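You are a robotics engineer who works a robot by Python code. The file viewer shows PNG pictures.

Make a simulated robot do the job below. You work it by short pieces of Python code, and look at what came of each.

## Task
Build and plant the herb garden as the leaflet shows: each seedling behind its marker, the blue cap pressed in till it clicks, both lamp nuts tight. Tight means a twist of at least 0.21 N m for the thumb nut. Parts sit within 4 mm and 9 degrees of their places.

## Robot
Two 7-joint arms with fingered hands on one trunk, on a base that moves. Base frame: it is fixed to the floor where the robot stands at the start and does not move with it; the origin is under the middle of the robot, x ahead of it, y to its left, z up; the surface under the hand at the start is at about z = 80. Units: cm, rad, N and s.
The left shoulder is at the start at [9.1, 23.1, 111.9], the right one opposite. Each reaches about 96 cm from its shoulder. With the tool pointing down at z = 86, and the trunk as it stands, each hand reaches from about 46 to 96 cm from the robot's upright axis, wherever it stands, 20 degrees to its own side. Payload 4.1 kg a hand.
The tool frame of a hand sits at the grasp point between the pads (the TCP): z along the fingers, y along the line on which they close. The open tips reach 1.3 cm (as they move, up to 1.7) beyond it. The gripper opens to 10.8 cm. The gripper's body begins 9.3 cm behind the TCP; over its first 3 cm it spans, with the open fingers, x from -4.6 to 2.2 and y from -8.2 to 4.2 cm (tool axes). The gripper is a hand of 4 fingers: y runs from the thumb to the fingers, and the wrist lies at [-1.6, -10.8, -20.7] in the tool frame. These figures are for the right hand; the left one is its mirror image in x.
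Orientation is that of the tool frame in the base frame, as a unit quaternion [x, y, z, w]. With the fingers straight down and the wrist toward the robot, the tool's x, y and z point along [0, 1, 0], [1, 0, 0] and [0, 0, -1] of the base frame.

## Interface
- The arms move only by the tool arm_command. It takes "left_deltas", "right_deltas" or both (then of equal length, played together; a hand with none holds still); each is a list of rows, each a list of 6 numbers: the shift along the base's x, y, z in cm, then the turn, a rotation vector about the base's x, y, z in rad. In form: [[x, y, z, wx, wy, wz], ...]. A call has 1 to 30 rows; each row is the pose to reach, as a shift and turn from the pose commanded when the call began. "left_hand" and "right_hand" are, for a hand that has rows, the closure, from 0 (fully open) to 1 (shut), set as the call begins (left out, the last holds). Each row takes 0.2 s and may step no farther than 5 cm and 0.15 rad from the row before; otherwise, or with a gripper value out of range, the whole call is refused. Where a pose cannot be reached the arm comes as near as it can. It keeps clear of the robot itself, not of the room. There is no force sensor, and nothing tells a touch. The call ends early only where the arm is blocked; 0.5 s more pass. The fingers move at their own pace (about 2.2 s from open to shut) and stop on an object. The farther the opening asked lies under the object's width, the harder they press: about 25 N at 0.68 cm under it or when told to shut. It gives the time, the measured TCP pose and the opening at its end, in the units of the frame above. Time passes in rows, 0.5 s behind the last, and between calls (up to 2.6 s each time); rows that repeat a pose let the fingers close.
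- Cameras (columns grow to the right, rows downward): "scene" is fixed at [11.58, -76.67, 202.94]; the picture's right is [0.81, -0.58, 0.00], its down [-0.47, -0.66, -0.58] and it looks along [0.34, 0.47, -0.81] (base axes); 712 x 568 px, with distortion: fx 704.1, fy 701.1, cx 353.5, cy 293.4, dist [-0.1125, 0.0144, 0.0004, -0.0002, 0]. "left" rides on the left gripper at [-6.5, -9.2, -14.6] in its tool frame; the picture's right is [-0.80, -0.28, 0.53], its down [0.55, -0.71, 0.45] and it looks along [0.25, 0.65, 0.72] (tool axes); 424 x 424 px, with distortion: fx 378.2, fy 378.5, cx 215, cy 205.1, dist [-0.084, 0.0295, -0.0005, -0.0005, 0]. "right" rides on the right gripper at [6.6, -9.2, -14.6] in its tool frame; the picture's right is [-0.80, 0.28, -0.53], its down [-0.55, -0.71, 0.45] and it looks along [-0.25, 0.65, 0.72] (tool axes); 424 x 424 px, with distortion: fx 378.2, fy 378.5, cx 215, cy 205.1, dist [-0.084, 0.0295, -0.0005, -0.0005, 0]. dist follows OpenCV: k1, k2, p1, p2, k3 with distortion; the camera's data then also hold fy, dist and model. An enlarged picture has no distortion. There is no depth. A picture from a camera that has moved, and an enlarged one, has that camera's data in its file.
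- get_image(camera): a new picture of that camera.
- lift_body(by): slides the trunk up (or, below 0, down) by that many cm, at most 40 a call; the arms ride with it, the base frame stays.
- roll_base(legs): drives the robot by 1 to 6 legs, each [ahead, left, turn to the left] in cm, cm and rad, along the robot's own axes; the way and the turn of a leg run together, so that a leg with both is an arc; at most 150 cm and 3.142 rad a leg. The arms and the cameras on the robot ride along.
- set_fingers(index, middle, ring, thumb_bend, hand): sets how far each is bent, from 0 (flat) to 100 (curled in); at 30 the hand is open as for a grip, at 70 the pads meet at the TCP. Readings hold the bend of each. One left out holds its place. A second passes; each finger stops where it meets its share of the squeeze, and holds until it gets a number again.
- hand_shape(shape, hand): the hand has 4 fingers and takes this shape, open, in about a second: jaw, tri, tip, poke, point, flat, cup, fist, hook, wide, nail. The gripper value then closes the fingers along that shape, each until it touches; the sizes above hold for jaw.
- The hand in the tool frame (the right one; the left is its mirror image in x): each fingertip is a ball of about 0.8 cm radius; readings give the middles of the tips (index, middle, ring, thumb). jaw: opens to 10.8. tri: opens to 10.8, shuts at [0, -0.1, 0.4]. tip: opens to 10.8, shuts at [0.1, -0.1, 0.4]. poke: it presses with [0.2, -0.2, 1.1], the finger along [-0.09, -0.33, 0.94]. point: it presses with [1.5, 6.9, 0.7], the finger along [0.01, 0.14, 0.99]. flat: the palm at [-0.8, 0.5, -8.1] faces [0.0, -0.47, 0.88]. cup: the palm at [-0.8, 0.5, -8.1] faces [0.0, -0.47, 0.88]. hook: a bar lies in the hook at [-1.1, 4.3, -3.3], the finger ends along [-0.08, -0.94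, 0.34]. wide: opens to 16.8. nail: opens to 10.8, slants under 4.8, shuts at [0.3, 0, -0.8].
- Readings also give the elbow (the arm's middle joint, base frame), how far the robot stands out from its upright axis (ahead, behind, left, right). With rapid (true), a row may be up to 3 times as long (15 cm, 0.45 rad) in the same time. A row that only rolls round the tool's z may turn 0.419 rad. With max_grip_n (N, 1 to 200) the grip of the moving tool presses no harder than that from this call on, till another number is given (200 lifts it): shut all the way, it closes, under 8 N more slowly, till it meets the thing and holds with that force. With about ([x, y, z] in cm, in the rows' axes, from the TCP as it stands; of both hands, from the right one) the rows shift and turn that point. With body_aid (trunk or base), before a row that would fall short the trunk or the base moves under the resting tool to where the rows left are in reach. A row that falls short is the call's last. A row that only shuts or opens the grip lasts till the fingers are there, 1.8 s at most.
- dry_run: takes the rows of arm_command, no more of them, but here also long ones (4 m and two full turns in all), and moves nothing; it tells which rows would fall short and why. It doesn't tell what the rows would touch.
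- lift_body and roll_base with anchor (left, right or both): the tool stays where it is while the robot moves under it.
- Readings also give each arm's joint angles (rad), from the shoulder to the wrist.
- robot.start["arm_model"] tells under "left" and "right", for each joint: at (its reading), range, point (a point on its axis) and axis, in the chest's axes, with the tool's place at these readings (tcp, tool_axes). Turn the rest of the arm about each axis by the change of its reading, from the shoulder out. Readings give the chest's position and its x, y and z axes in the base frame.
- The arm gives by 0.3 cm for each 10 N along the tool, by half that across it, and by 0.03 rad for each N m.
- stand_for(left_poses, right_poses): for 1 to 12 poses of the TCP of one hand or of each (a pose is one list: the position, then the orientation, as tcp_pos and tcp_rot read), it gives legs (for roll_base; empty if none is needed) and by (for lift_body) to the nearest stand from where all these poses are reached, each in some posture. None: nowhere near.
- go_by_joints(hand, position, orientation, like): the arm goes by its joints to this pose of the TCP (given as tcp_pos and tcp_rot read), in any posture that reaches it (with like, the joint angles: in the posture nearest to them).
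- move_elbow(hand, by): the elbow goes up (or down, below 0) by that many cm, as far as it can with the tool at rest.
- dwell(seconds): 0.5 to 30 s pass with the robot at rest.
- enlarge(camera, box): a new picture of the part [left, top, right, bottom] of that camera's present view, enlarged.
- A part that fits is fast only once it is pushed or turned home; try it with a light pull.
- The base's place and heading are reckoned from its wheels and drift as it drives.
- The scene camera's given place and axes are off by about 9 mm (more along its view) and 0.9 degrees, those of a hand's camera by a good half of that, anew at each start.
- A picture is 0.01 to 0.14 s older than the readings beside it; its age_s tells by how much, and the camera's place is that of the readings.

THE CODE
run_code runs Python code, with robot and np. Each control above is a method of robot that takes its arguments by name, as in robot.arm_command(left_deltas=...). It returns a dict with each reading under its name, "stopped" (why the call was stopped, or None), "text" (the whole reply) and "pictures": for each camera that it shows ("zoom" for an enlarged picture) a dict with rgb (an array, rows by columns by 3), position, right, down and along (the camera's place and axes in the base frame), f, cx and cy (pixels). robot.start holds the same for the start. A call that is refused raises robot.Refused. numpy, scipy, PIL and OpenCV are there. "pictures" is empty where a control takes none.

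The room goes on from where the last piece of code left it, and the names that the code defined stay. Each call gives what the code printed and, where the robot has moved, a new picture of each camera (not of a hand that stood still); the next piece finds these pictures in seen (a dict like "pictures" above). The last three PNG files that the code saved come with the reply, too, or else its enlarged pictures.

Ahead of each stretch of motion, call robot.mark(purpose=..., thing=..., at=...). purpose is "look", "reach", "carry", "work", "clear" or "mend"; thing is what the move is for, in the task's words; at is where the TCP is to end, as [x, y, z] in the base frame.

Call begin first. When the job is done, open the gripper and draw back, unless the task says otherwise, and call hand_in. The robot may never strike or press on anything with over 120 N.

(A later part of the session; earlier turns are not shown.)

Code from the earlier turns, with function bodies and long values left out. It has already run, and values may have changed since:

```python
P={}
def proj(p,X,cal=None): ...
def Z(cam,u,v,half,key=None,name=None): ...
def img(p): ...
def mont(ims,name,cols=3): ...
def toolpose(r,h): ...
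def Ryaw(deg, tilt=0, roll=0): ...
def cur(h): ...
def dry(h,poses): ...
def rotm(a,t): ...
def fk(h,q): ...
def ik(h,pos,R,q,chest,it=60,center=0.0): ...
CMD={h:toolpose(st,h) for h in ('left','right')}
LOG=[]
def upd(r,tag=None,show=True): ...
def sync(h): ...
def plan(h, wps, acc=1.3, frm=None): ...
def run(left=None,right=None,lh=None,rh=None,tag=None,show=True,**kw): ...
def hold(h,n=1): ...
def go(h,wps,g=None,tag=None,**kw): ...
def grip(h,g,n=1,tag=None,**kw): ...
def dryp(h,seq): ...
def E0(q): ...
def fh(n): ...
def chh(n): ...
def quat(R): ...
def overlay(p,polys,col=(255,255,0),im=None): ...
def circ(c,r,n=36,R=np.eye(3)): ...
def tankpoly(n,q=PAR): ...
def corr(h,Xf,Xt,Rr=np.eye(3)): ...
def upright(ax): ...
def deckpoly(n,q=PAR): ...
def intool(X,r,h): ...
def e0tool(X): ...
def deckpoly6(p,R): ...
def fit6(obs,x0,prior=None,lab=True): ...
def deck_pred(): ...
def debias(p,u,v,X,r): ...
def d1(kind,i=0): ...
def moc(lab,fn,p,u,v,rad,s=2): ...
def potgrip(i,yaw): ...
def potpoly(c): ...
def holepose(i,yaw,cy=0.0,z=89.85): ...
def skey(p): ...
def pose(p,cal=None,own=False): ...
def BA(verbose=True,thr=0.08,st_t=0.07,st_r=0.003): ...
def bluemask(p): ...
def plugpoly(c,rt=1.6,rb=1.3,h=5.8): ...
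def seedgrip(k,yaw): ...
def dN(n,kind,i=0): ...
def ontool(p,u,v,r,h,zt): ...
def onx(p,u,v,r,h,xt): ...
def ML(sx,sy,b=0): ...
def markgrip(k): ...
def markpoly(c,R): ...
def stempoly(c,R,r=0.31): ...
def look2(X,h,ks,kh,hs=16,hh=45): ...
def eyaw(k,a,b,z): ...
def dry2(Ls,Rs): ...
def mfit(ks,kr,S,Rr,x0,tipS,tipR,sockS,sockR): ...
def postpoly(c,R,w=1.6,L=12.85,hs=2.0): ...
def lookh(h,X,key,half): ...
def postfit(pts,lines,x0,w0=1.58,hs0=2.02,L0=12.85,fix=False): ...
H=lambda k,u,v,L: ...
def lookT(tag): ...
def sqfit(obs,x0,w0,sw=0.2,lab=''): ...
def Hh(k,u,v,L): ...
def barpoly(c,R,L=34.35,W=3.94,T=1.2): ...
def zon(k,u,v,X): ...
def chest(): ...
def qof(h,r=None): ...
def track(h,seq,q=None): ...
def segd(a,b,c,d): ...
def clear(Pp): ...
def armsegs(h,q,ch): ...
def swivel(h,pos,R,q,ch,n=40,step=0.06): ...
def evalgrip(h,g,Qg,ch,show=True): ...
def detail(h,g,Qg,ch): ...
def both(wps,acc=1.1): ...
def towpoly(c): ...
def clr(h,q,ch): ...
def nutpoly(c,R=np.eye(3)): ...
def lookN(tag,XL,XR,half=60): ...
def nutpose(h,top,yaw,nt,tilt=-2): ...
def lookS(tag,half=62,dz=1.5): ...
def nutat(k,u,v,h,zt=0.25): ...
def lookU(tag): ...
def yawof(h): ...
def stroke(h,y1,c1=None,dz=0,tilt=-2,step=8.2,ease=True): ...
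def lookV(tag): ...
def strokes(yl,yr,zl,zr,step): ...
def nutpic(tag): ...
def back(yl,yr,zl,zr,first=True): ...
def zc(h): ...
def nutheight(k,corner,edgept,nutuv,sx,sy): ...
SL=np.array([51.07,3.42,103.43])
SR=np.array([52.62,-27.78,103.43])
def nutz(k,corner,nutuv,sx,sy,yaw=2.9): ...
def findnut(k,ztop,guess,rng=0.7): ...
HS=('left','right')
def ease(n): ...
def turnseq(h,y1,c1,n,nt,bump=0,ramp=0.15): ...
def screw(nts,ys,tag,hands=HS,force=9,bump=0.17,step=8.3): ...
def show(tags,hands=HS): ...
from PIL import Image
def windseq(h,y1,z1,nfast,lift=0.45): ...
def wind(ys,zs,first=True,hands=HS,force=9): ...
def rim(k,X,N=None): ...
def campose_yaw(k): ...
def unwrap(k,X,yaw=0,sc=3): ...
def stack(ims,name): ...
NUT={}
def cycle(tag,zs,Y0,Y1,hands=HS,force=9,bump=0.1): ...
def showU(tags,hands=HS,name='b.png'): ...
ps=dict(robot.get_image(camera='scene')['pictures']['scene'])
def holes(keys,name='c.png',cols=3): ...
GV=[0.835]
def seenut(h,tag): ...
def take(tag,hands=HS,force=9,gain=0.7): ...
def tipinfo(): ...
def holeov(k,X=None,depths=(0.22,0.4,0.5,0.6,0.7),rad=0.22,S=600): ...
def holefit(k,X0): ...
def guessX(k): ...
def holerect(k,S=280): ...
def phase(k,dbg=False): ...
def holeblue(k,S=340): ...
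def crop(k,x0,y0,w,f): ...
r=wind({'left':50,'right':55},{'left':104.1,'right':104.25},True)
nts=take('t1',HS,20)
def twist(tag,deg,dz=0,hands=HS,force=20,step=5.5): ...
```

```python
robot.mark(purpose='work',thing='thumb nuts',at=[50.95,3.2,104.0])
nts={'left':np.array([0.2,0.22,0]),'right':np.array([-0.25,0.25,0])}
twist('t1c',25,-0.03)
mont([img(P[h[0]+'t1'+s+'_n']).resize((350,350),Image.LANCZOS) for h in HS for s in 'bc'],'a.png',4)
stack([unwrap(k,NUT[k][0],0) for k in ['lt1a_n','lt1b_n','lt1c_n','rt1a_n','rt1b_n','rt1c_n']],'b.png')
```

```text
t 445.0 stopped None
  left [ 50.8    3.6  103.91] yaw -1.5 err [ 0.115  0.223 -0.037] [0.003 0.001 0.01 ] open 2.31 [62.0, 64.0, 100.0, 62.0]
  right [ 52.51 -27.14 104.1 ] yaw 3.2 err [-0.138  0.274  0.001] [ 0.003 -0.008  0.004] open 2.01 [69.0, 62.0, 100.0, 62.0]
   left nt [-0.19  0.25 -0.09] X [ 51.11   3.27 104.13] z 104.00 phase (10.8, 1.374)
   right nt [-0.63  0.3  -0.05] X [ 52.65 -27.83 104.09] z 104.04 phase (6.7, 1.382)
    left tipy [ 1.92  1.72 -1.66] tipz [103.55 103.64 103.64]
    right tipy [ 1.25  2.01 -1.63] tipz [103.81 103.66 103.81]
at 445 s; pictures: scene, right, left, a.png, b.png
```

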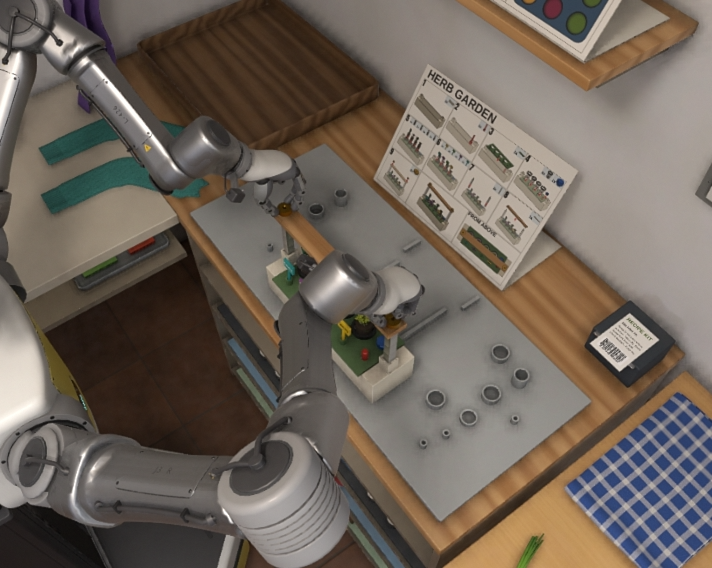

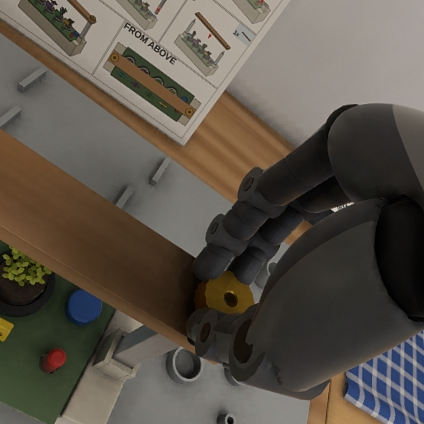

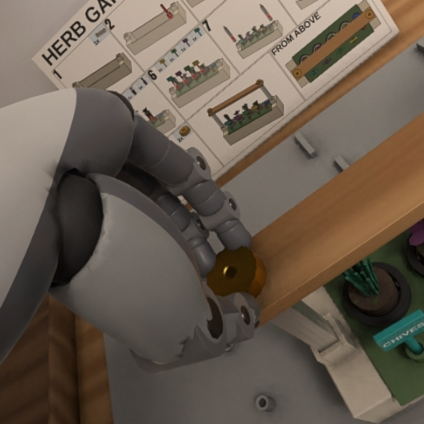

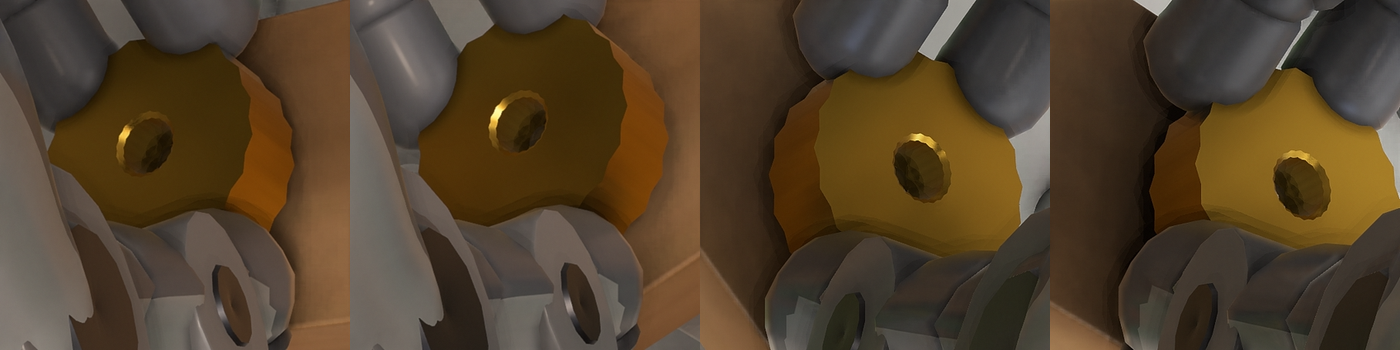

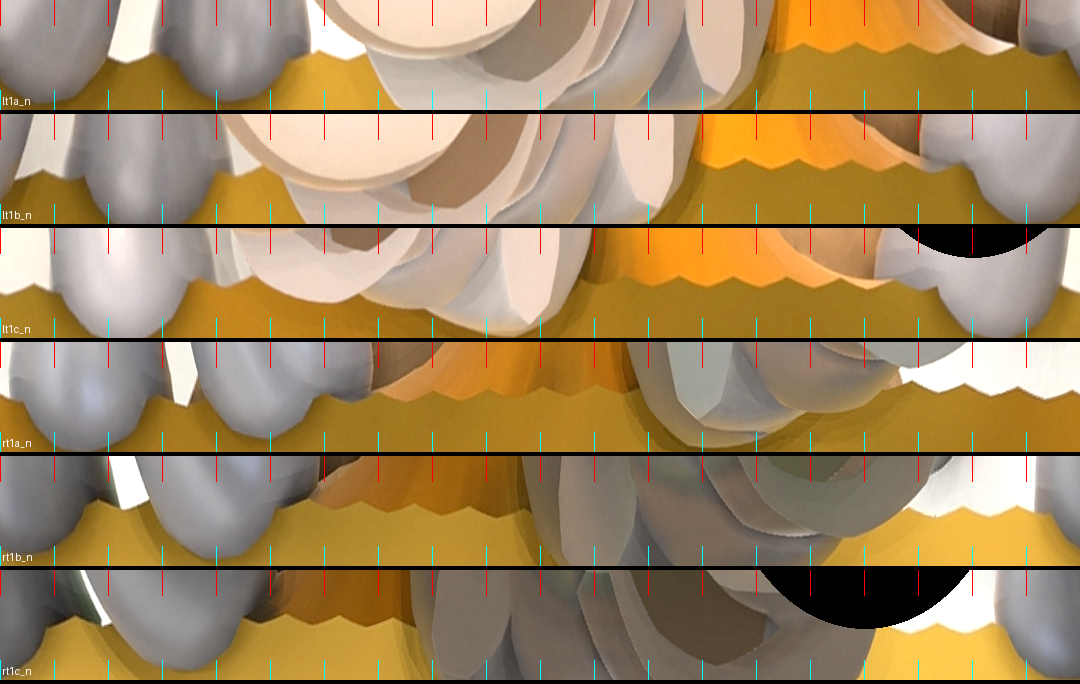

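```python
ims=[]
for h,X in (('l',SL),('r',SR)):
    u=proj(ps,X+[0,0,-3]); a=Z('scene',u[0],u[1],40,'sq3'+h); ims.append(img(a))
mont([img(P['sq2l']),img(P['sq2r'])]+ims,'a.png',2)
for r in LOG[-5:]:
    print(r['time'],r['left_joint angles'],r['right_joint angles'],r['chest position'])
for k in ['lt1o_n','lt1a_n','lt1b_n','lt1c_n','rt1o_n','rt1a_n','rt1b_n','rt1c_n']: phase(k,True)
```

```text
435.6 [1.719, 0.829, -1.3, 1.405, 2.501, -1.553, -1.368] [2.257, 1.117, -2.138, 2.217, 1.349, -1.253, 2.084] [-8.8, -4.9, 110.84]
440.3 [2.375, 0.648, -2.089, 2.018, 1.742, -1.318, 2.423] [2.051, 1.384, -1.897, 2.0, 2.094, -0.679, -0.15] [-9.03, -4.77, 110.82]
441.6 [2.375, 0.646, -2.089, 2.014, 1.744, -1.319, 2.421] [2.044, 1.377, -1.894, 1.988, 2.098, -0.682, -0.157] [-9.02, -4.8, 110.81]
443.3 [2.349, 0.799, -2.103, 2.171, 1.428, -1.133, 2.166] [2.178, 1.374, -2.112, 2.168, 1.491, -0.62, 0.778] [-9.06, -4.77, 110.83]
445.0 [2.297, 0.951, -2.121, 2.238, 1.203, -0.902, 1.84] [2.189, 1.316, -2.128, 2.238, 1.199, -0.86, 1.447] [-8.92, -4.57, 110.87]
lt1o_n [15.8 15.6 15.9 16.  16.4 15.8 15.8 15.8 15.7] [0.13 0.15 0.15 0.15 0.11 0.13 0.1  0.16 0.1 ]
lt1a_n [15.2 15.6] [0.1  0.17]
lt1b_n [14.4 15.4 14.8 14.3] [0.09 0.11 0.15 0.14]
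lt1c_n [10.1 12.  10.9 10.7 10. ] [0.12 0.15 0.15 0.17 0.1 ]
rt1o_n [17.  17.4 17.6 17.4 17.6 16.8 16.8 17.1 16.5 16.8] [0.14 0.15 0.14 0.14 0.15 0.16 0.2  0.12 0.18 0.15]
rt1a_n [17.7 17.5 17.  15.9 17. ] [0.1  0.15 0.14 0.15 0.15]
rt1b_n [13.4 13.7 13.2 13.9] [0.17 0.19 0.16 0.11]
rt1c_n [ 5.6  5.1 11.   6.5  7. ] [0.11 0.17 0.11 0.13 0.09]
at 445 s; pictures: a.png
```

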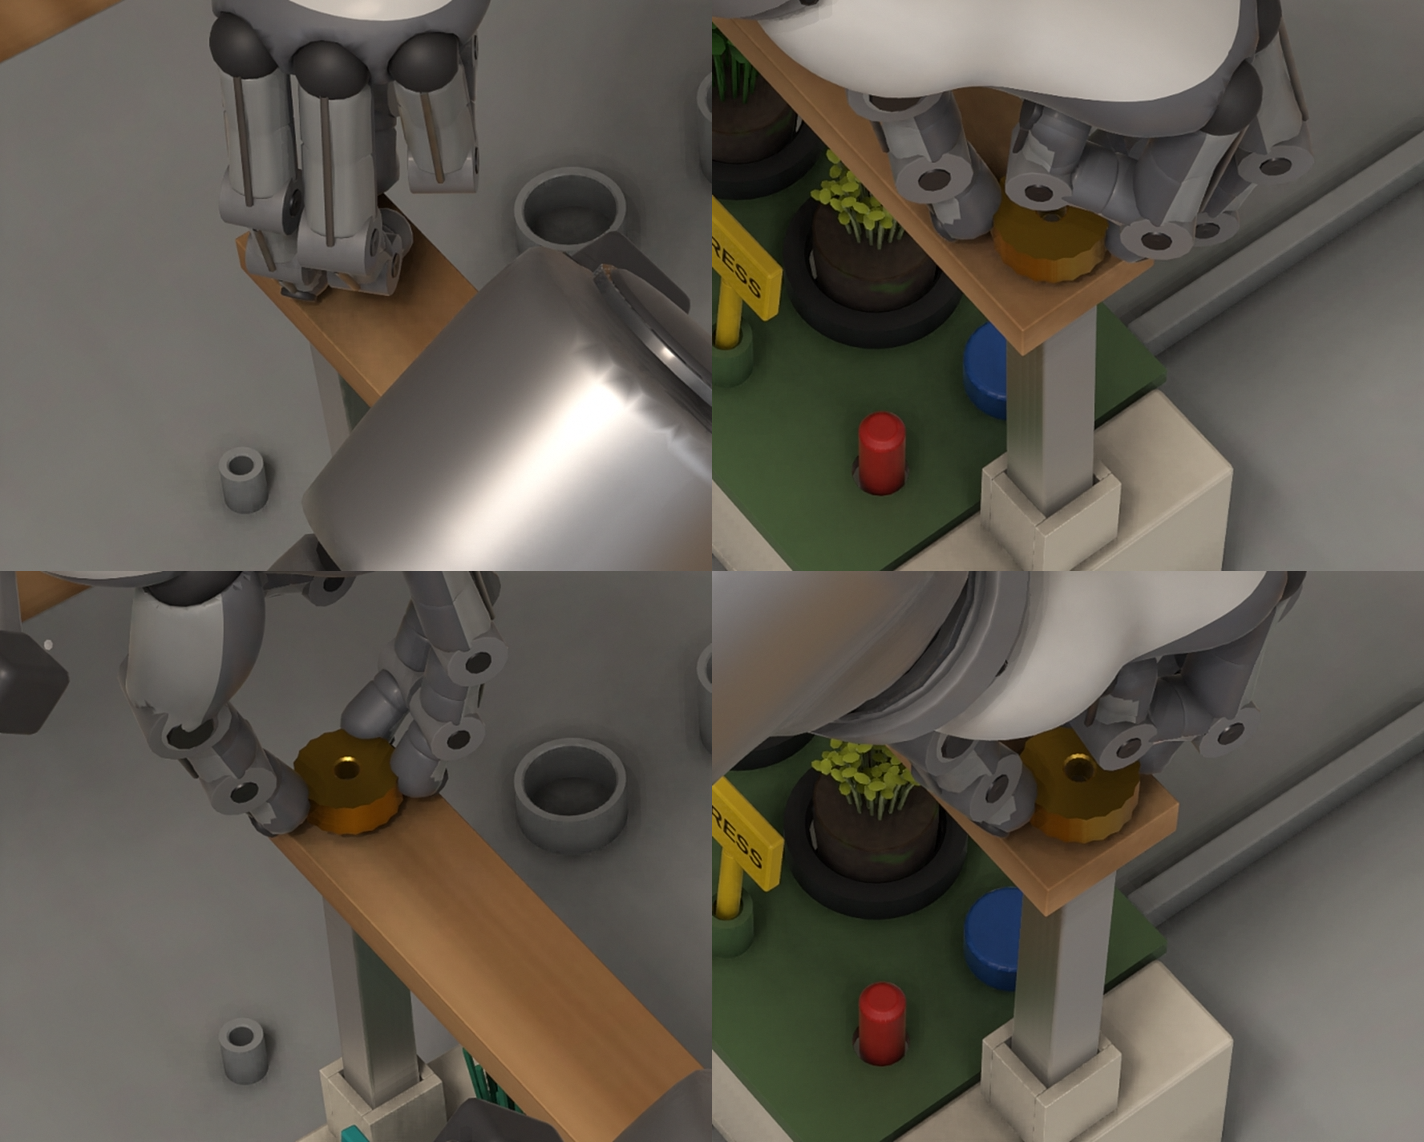

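```python
robot.mark(purpose='work',thing='thumb nuts',at=[50.95,3.2,104.0])
r=run(left=hold('left'),right=hold('right'),lh=0.66,rh=0.66,show=False)
NT0={'left':np.array([0.1,0.2,0]),'right':np.array([-0.12,0.22,0])}
nts=take('t2',HS,24,0.9); print(nts)
for h in 'lr': print(h,[(s,phase(h+'t2'+s+'_n')) for s in 'oa' if h+'t2'+s+'_n' in P])
if nts is not None:
    twist('t2b',9,0,HS,24,4.5)
mont([img(P[h[0]+'t2'+s+'_n']).resize((350,350),Image.LANCZOS) for h in HS for s in 'oab' if h[0]+'t2'+s+'_n' in P],'a.png',3)
```

```text
left open: nt [ 0.03  0.12 -0.07] X [ 50.89   3.34 104.17] score 0.85 z 104.03 shift [-0.09 -0.06  0.  ]
   right open: nt [-0.36 -0.05 -0.13] X [ 52.41 -27.73 104.03] score 0.82 z 103.97 shift [-0.25 -0.26  0.  ]
   left shut: nt [ 0.    0.14 -0.11] X [ 50.85   3.3  104.01] z 103.98 open 2.21 tipy [ 1.78  1.79 -1.73] tipz [103.59 103.63 103.63]
   right shut: nt [-0.32  0.25 -0.06] X [ 52.56 -27.99 104.09] z 104.03 open 2.1 tipy [ 1.52  1.79 -1.82] tipz [103.75 103.71 103.84]
{'left': array([0.052, 0.172, 0.   ]), 'right': array([-0.222,  0.235,  0.   ])}
l [('o', (11.3, 1.396)), ('a', (10.8, 1.386))]
r [('o', (6.1, 1.374)), ('a', (6.2, 1.388))]
t 449.6 stopped None
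  left [ 50.53   3.45 103.96] yaw -10.7 err [-0.073  0.045  0.013] [0.005 0.002 0.005] open 2.0 [62.0, 64.0, 100.0, 62.0]
  right [ 52.38 -27.37 104.09] yaw -6.0 err [-0.075  0.239 -0.009] [-0.006 -0.01  -0.   ] open 1.89 [66.0, 62.0, 100.0, 61.0]
   left nt [-0.1   0.22 -0.09] X [ 50.83   3.33 104.1 ] z 104.01 phase (10.8, 1.412)
   right nt [-0.42  0.23 -0.08] X [ 52.34 -27.87 104.02] z 104.02 phase (5.3, 1.39)
    left tipy [ 1.83  1.61 -1.76] tipz [103.63 103.68 103.6 ]
    right tipy [ 1.43  1.84 -1.89] tipz [103.74 103.76 103.93]
at 450 s; pictures: scene, right, left, a.png
```

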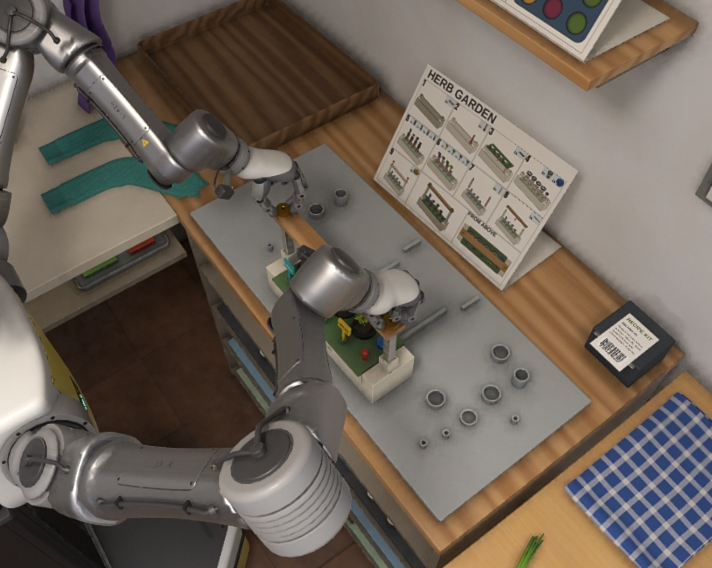

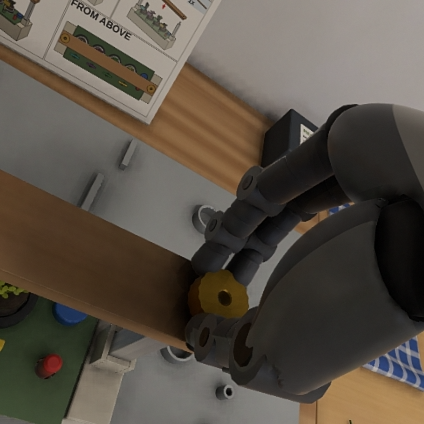

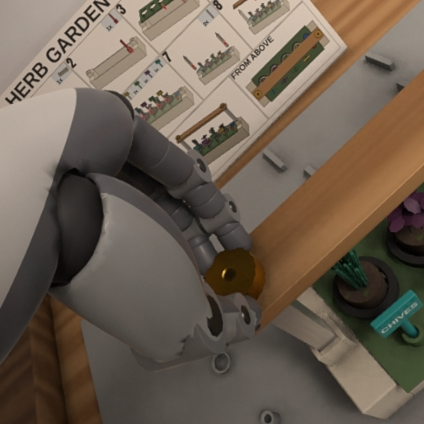

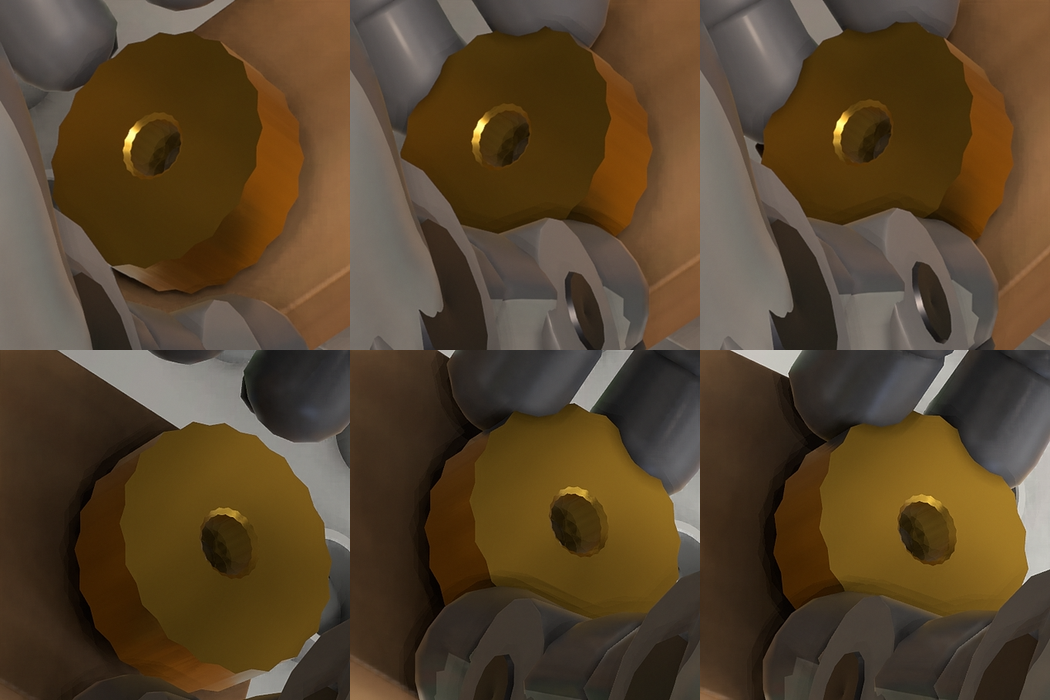

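```python
robot.mark(purpose='work',thing='thumb nuts',at=[50.6,3.2,104.0])
seq={}
for h,sh,dz in (('left',-0.25,0),('right',-0.45,-0.08)):
    R,p=CMD[h]; c0=p+R@nts[h]; seq[h]=turnseq(h,yawof(h)-24,c0+R@[sh,0,0]+[0,0,dz],5,nts[h],0)
r=run(**seq,lh=0.9,rh=0.9,max_grip_n=30,tag='t3b')
for h in HS:
    nt,X,s,zt=seenut(h,'t3b'); print('  ',h,'nt',nt.round(2),'X',X.round(2),'z %.2f'%zt,'phase',phase(h[0]+'t3b_n'))
tipinfo()
robot.mark(purpose='clear',thing='thumb nuts',at=[50.6,3.2,104.0])
r=run(left=hold('left'),right=hold('right'),lh=0.6,rh=0.6,tag='t3o')
for h in HS:
    nt,X,s,zt=seenut(h,'t3o'); print('  ',h,'nt',nt.round(2),'X',X.round(2),'z %.2f'%zt,'phase',phase(h[0]+'t3o_n'))
print([k for k in P if k.startswith('t3')])
mont([img(P[h[0]+'t3'+s+'_n']).resize((350,350),Image.LANCZOS) for h in HS for s in 'bo'],'a.png',4)
mont([img(P['t3'+s+'_'+h]) for h in 'lr' for s in 'bo'],'b.png',2)
```

```text
t 451.1 stopped None
  left [ 50.66   3.33 103.98] yaw -34.5 err [0.097 0.097 0.033] [-0.001 -0.     0.009] open 1.85 [66.0, 67.0, 100.0, 63.0]
  right [ 52.59 -27.59 104.01] yaw -30.1 err [ 0.064  0.402 -0.009] [-0.004 -0.007 -0.002] open 1.5 [70.0, 65.0, 100.0, 63.0]
   left nt [ 0.04  0.38 -0.04] X [ 50.93   3.34 104.21] z 104.05 phase (8.5, 1.414)
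   right nt [-0.38  0.18 -0.15] X [ 52.22 -27.79 104.05] z 103.95 phase (4.9, 1.372)
    left tipy [ 1.48  1.33 -1.37] tipz [103.72 103.84 103.7 ]
    right tipy [ 0.92  1.5  -1.51] tipz [103.73 103.69 103.82]
t 452.9 stopped None
  left [ 50.68   3.18 103.98] yaw -34.6 err [ 0.117 -0.053  0.033] [-0.     0.002  0.008] open 4.26 [54.0, 54.0, 95.0, 54.0]
  right [ 52.39 -28.07 103.97] yaw -30.0 err [-0.136 -0.078 -0.049] [-0.004 -0.004  0.   ] open 4.4 [54.0, 54.0, 95.0, 53.0]
   left nt [ 0.32  0.1  -0.07] X [ 50.93   3.4  104.15] z 104.03 phase (9.2, 1.386)
   right nt [ 0.11  0.16 -0.16] X [ 52.6  -27.75 104.05] z 103.93 phase (5.5, 1.392)
[]
Traceback (most recent call last):
  File "code233", line 15, in <module>
    mont([img(P['t3'+s+'_'+h]) for h in 'lr' for s in 'bo'],'b.png',2)
              ~^^^^^^^^^^^^^^
KeyError: 't3b_l'
at 453 s; pictures: scene, right, left, a.png
```

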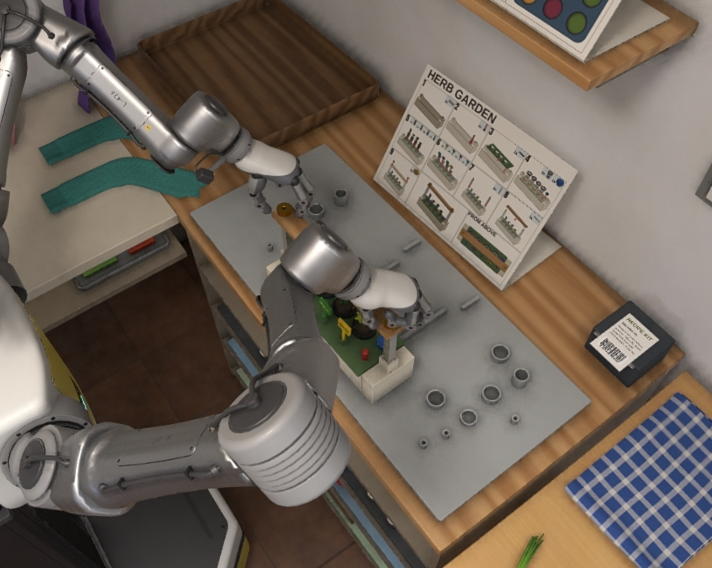

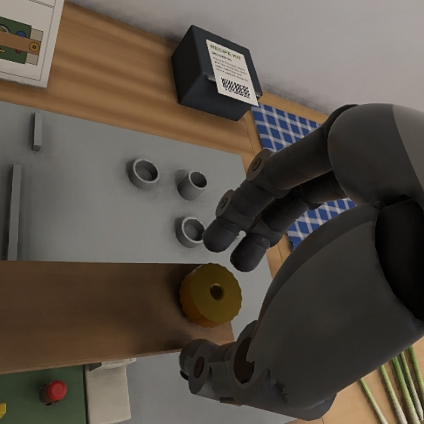

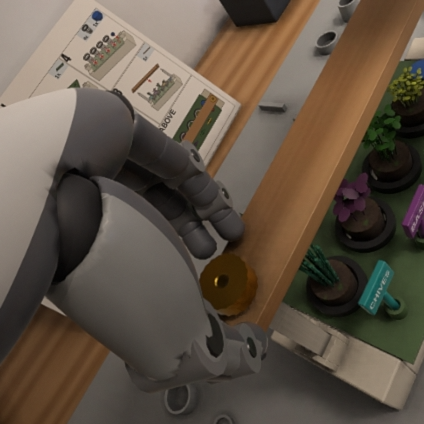

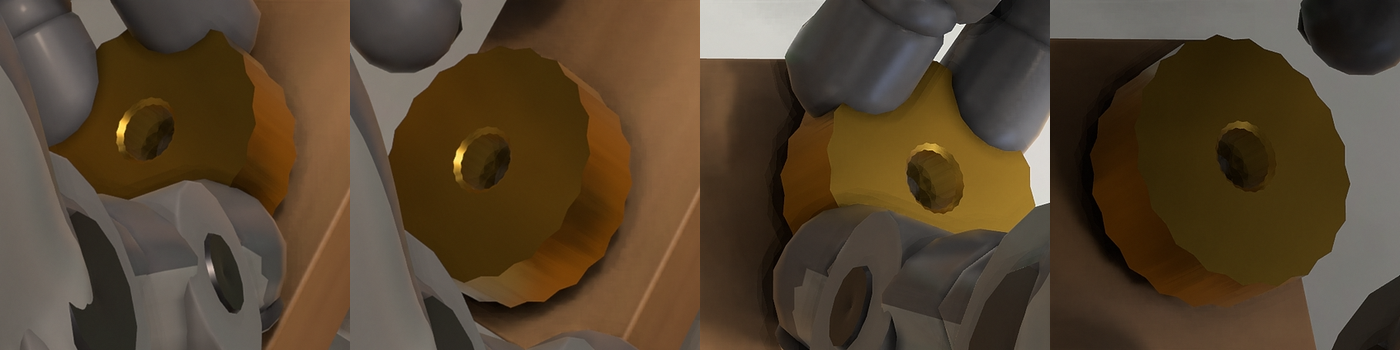

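```python
for r in LOG[-18:]:
    s='t %.1f '%r['time']
    for h in HS:
        R,t=toolpose(r,h); f=np.array(r[h+'_fingertips'])[[0,1,3]]
        s+=' | %s yaw %6.1f x %s y %s'%(h[0],np.degrees(np.arctan2(R[1,1],R[0,1])),f[:,0],f[:,1])
    print(s)
mont([holeblue(k+'_n') for k in ['lt1o','lt2o','lt3o','lk9o','rt1o','rt2o','rt3o','rk9o']],'b.png',4)
lookV('q4')
mont([holeblue(k+'_n') for k in ['lt1o','lt2o','lt3o','lk9o','rt1o','rt2o','rt3o','rk9o']],'c.png',4)
```

```text
t 402.4  | l yaw   85.2 x [-0.99  0.86  0.34] y [ 3.03  3.   -3.14] | r yaw  135.2 x [ 0.99 -1.06 -0.33] y [ 2.92  3.01 -3.08]
t 403.7  | l yaw   85.2 x [-0.96  0.91  0.05] y [ 1.49  1.49 -2.35] | r yaw  135.2 x [ 1.01 -0.78 -0.06] y [ 1.67  1.58 -2.21]
t 410.1  | l yaw -134.6 x [-0.92  1.05  0.16] y [ 1.35  1.64 -2.1 ] | r yaw  -35.0 x [ 1.01 -0.88 -0.15] y [ 1.67  1.21 -1.91]
t 415.3  | l yaw   85.3 x [-0.84  0.93  0.27] y [ 3.03  3.01 -3.16] | r yaw  134.9 x [ 0.95 -0.87 -0.25] y [ 2.95  3.09 -3.13]
t 416.5  | l yaw   85.1 x [-0.92  0.94  0.18] y [ 1.72  1.65 -2.32] | r yaw  135.0 x [ 1.01 -0.94 -0.05] y [ 1.78  1.66 -2.4 ]
t 422.9  | l yaw -134.7 x [-0.94  0.96  0.  ] y [ 2.04  0.91 -1.58] | r yaw  -34.6 x [ 0.86 -0.95 -0.08] y [ 1.05  1.47 -2.34]
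t 428.2  | l yaw   85.1 x [-0.94  0.92  0.28] y [ 3.09  3.06 -3.1 ] | r yaw  135.1 x [ 1.01 -0.93 -0.32] y [ 3.03  3.02 -3.11]
t 429.5  | l yaw   85.0 x [-0.95  0.93  0.13] y [ 1.73  1.88 -1.93] | r yaw  135.0 x [ 0.89 -0.92 -0.08] y [ 1.72  1.59 -2.06]
t 435.6  | l yaw -134.8 x [-0.97  0.94  0.01] y [ 2.09  1.53 -1.63] | r yaw  -35.0 x [ 0.94 -0.91 -0.16] y [ 1.52  1.86 -2.03]
t 440.3  | l yaw   50.0 x [-0.91  1.    0.26] y [ 2.92  3.12 -3.11] | r yaw   55.1 x [ 0.91 -1.02 -0.25] y [ 2.99  3.11 -3.11]
t 441.6  | l yaw   50.1 x [-1.03  1.1   0.02] y [ 1.78  1.83 -1.65] | r yaw   54.8 x [ 0.86 -0.93  0.07] y [ 1.87  1.83 -1.87]
t 443.3  | l yaw   23.5 x [-0.98  1.02  0.02] y [ 1.59  1.97 -1.65] | r yaw   28.4 x [ 1.01 -0.89 -0.04] y [ 1.54  1.95 -1.68]
t 445.0  | l yaw   -1.5 x [-0.99  1.    0.02] y [ 1.92  1.72 -1.66] | r yaw    3.2 x [ 0.91 -1.05  0.  ] y [ 1.25  2.01 -1.63]
t 446.5  | l yaw   -1.9 x [-0.97  1.02  0.16] y [ 2.59  2.61 -2.62] | r yaw    2.9 x [ 0.89 -0.94 -0.24] y [ 2.6   2.58 -2.68]
t 447.8  | l yaw   -1.8 x [-0.92  1.01 -0.03] y [ 1.78  1.79 -1.73] | r yaw    3.1 x [ 0.92 -0.86 -0.15] y [ 1.52  1.79 -1.82]
t 449.6  | l yaw  -10.7 x [-0.98  0.93  0.02] y [ 1.83  1.61 -1.76] | r yaw   -6.0 x [ 1.04 -0.73 -0.08] y [ 1.43  1.84 -1.89]
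t 451.1  | l yaw  -34.5 x [-0.94  1.12 -0.02] y [ 1.48  1.33 -1.37] | r yaw  -30.1 x [ 0.9  -0.84 -0.01] y [ 0.92  1.5  -1.51]
t 452.9  | l yaw  -34.6 x [-0.9   1.05  0.33] y [ 2.9   2.9  -3.03] | r yaw  -30.0 x [ 0.84 -1.   -0.22] y [ 2.89  2.88 -3.02]
at 453 s; pictures: a.png, b.png, c.png
```

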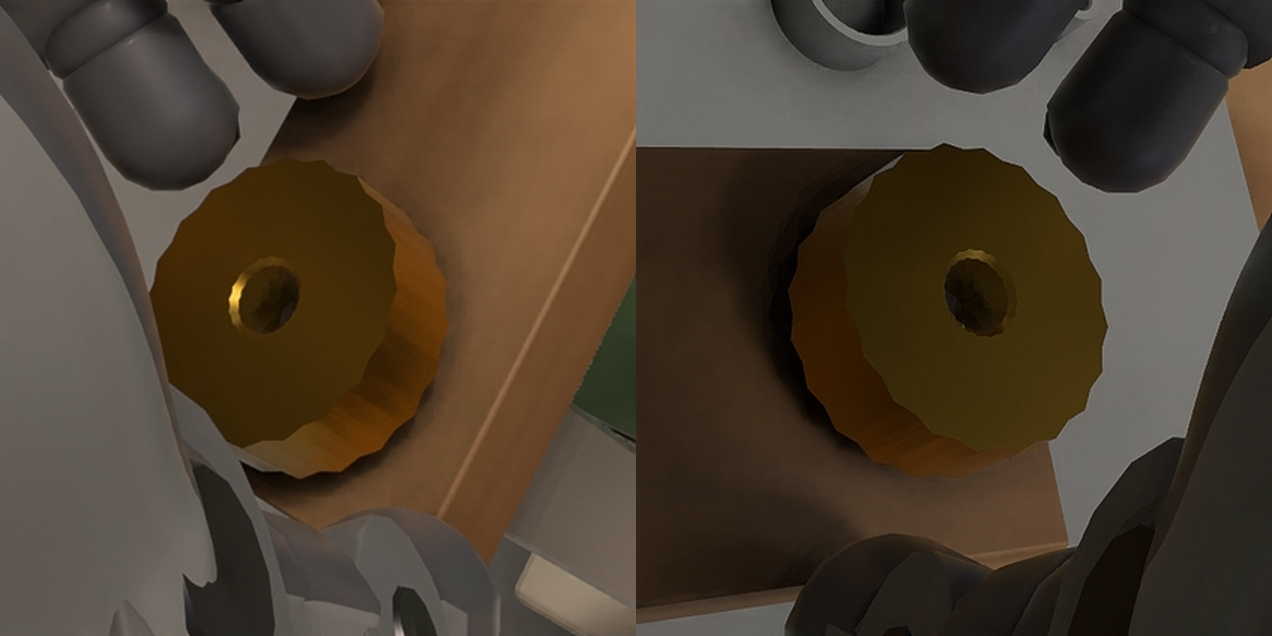

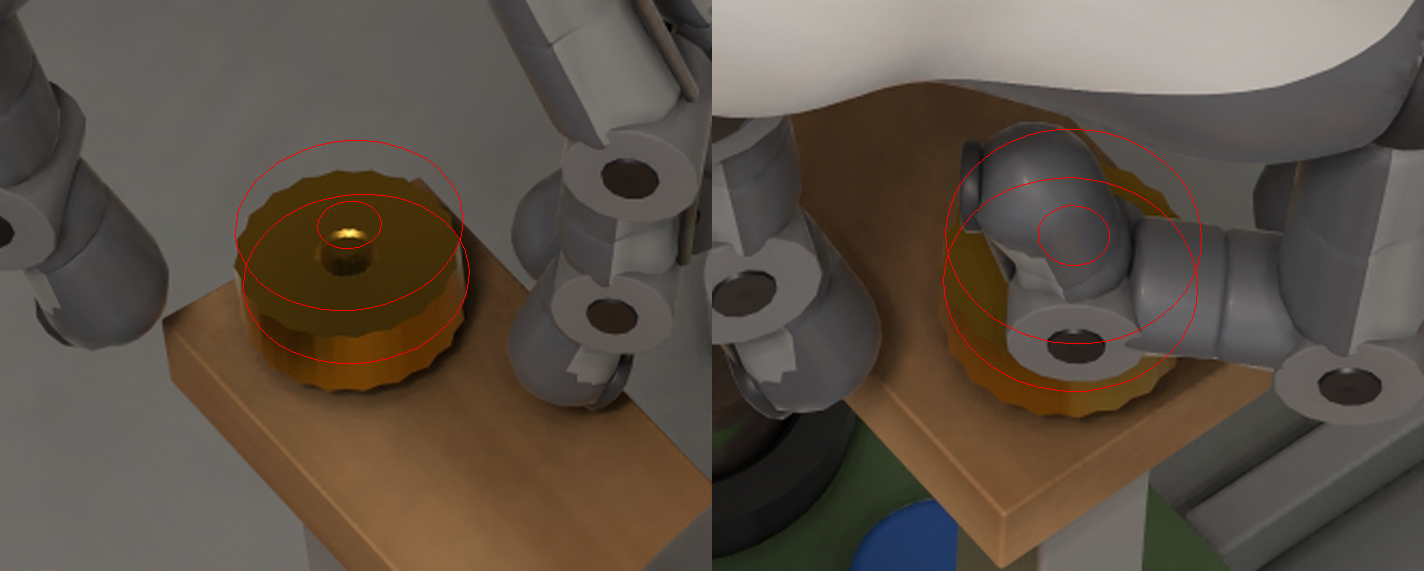

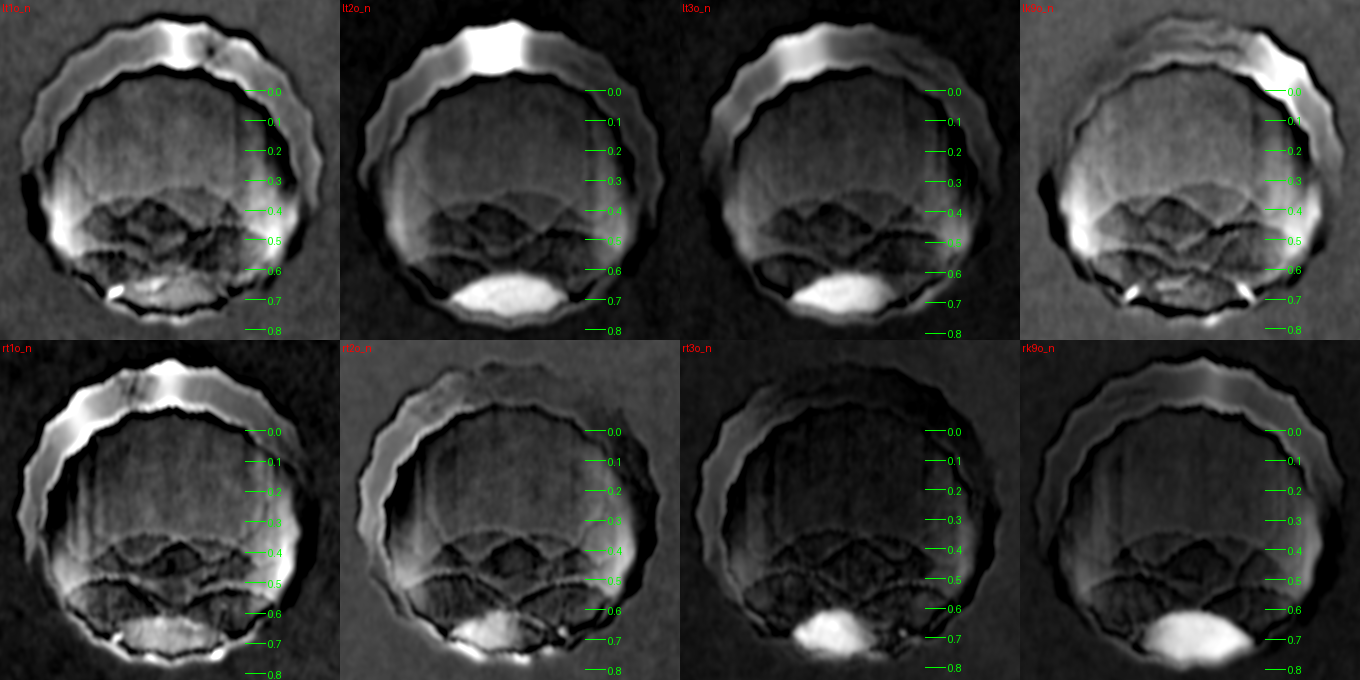

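```python
pl,pr=CMD['left'][1],CMD['right'][1]
Ls=plan('left',[(pl+[0,0,7],None,2.5,2.5),([43,17,114],Ryaw(-25,0),4,0)])
Rs=plan('right',[(pr+[0,0,7],None,2.5,2.5),([42,-49,114],Ryaw(0,0),4,0)])
print(len(Ls),len(Rs)); d=dry2(Ls,Rs); print(d if not isinstance(d,dict) else d.get('text'))
```

```text
9 11
every row is in reach
True
at 453 s; pictures: scene
```

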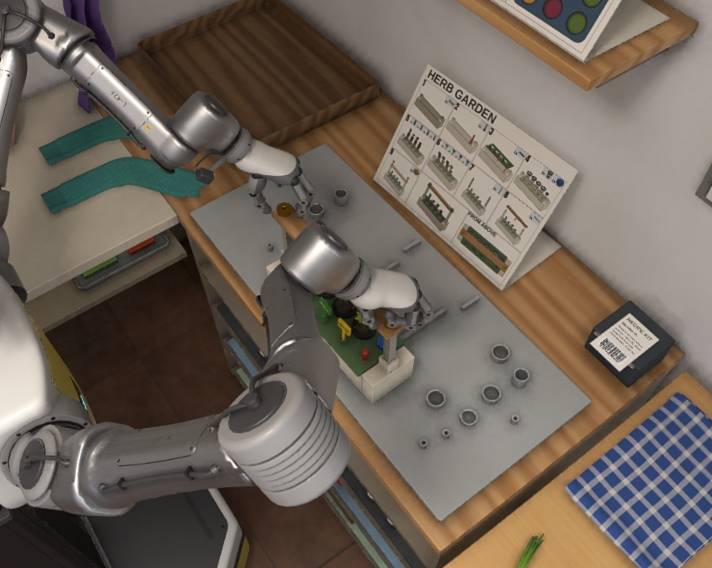

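```python
robot.mark(purpose='clear',thing='herb garden',at=[43,17,114])
r=run(left=Ls,right=Rs,lh=0.0,rh=0.0,max_grip_n=200)
ps=dict(robot.get_image(camera='scene')['pictures']['scene']); ps['cam']='scene'; P['sF']=ps
ims=[]
for nm,X,hf in (('sFa',[50,-12,90],110),('sFl',[48,-2,88],42),('sFm',[48,-13,88],42),('sFr',[50,-23,88],42)):
    u=proj(ps,np.array(X,float)); ims.append(img(Z('scene',u[0],u[1],hf,nm)))
mont(ims,'a.png',2)
```

```text
t 455.6 stopped None
  left [ 42.86  16.9  113.98] yaw -24.7 err [-0.14 -0.1  -0.02] [ 0.007 -0.     0.006] open 10.54 [31.0, 30.0, 95.0, 31.0]
  right [ 41.84 -48.92 113.81] yaw 0.0 err [-0.16  0.08 -0.19] [-0.    -0.008  0.   ] open 10.42 [31.0, 30.0, 95.0, 31.0]
at 456 s; pictures: scene, right, left, a.png
```

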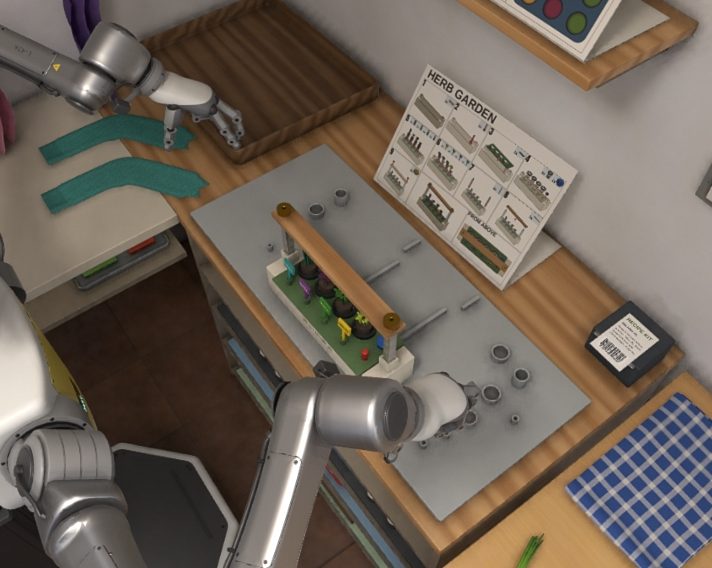

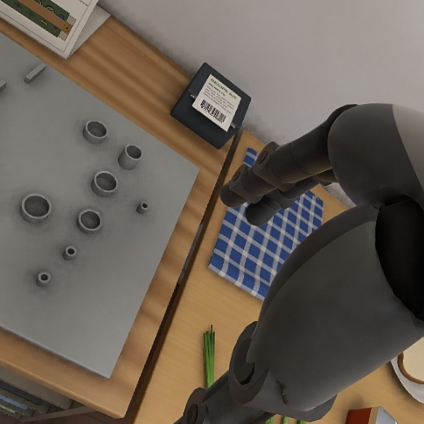

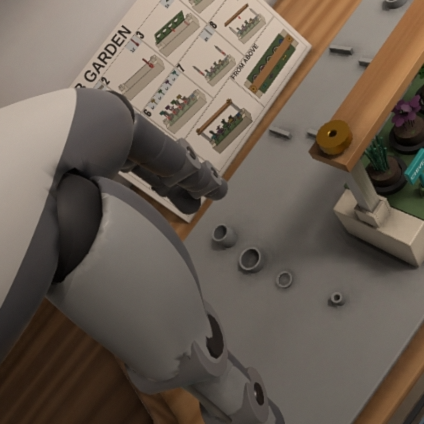

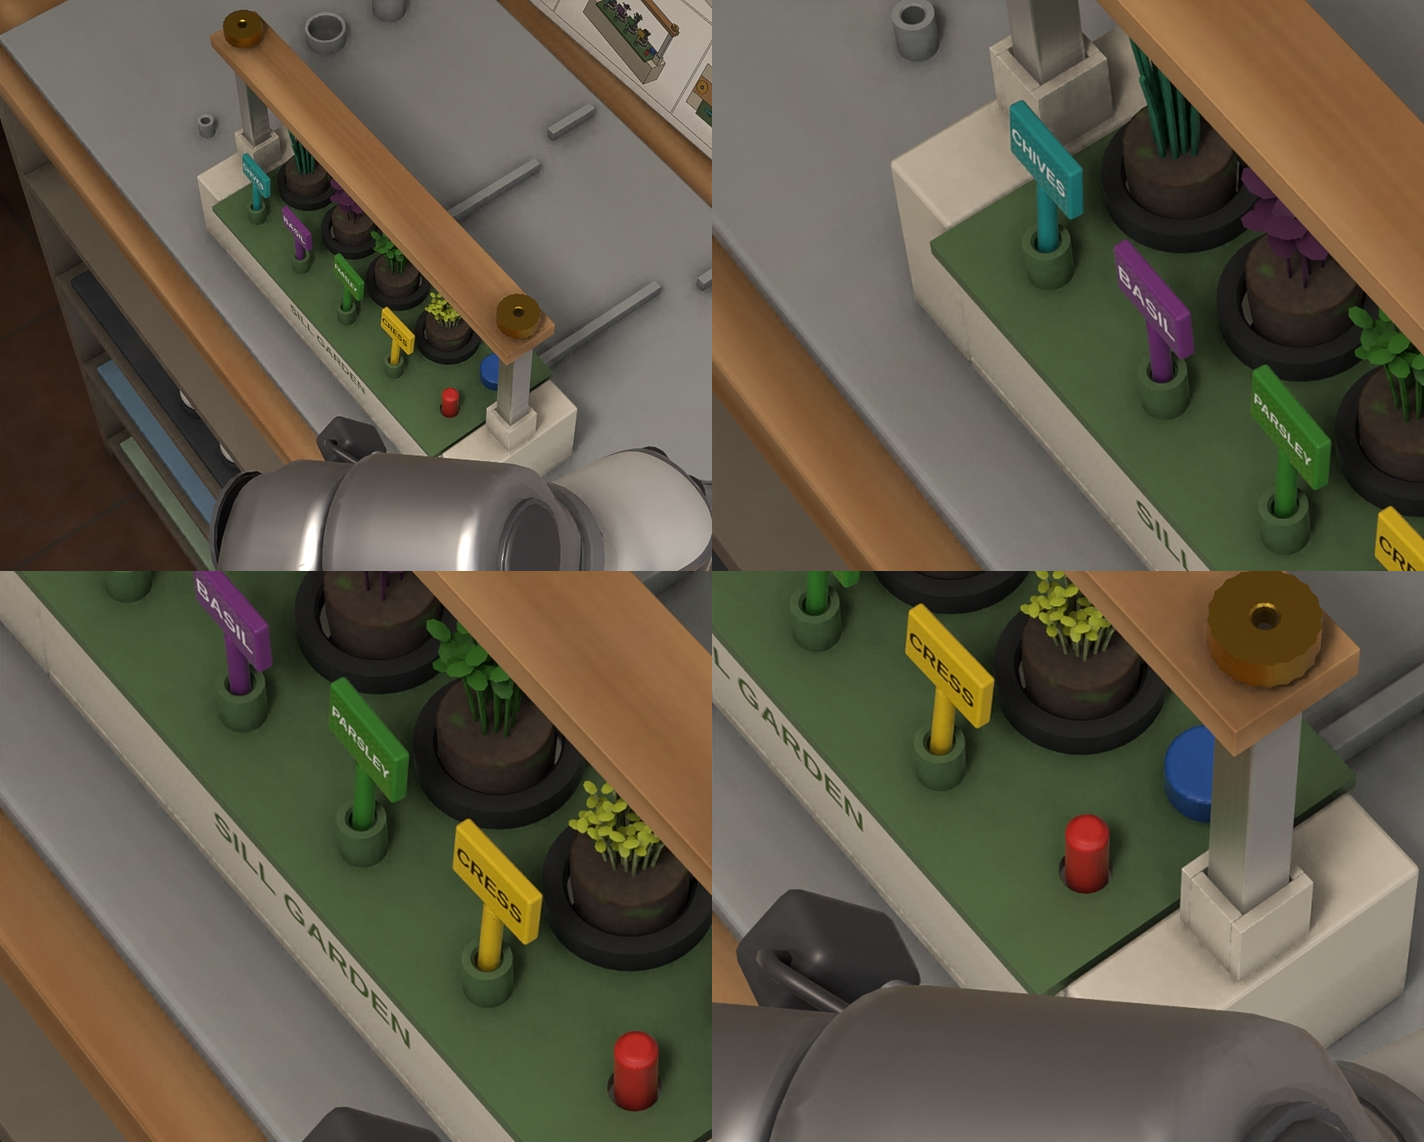

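```python
ims=[]
for nm,(u,v) in {'sG1':(298,280),'sG2':(335,320),'sG3':(286,234),'sG4':(392,346)}.items():
    ims.append(img(Z('scene',u,v,26 if nm in('sG1','sG2') else 38,nm)))
mont(ims,'a.png',2)
mont([img(Z('left',355,180,70,'lG1')).resize((700,700),Image.LANCZOS),img(Z('left',335,140,36,'lG2')).resize((700,700),Image.LANCZOS)],'b.png',2)
```

```text
at 456 s; pictures: a.png, b.png
```

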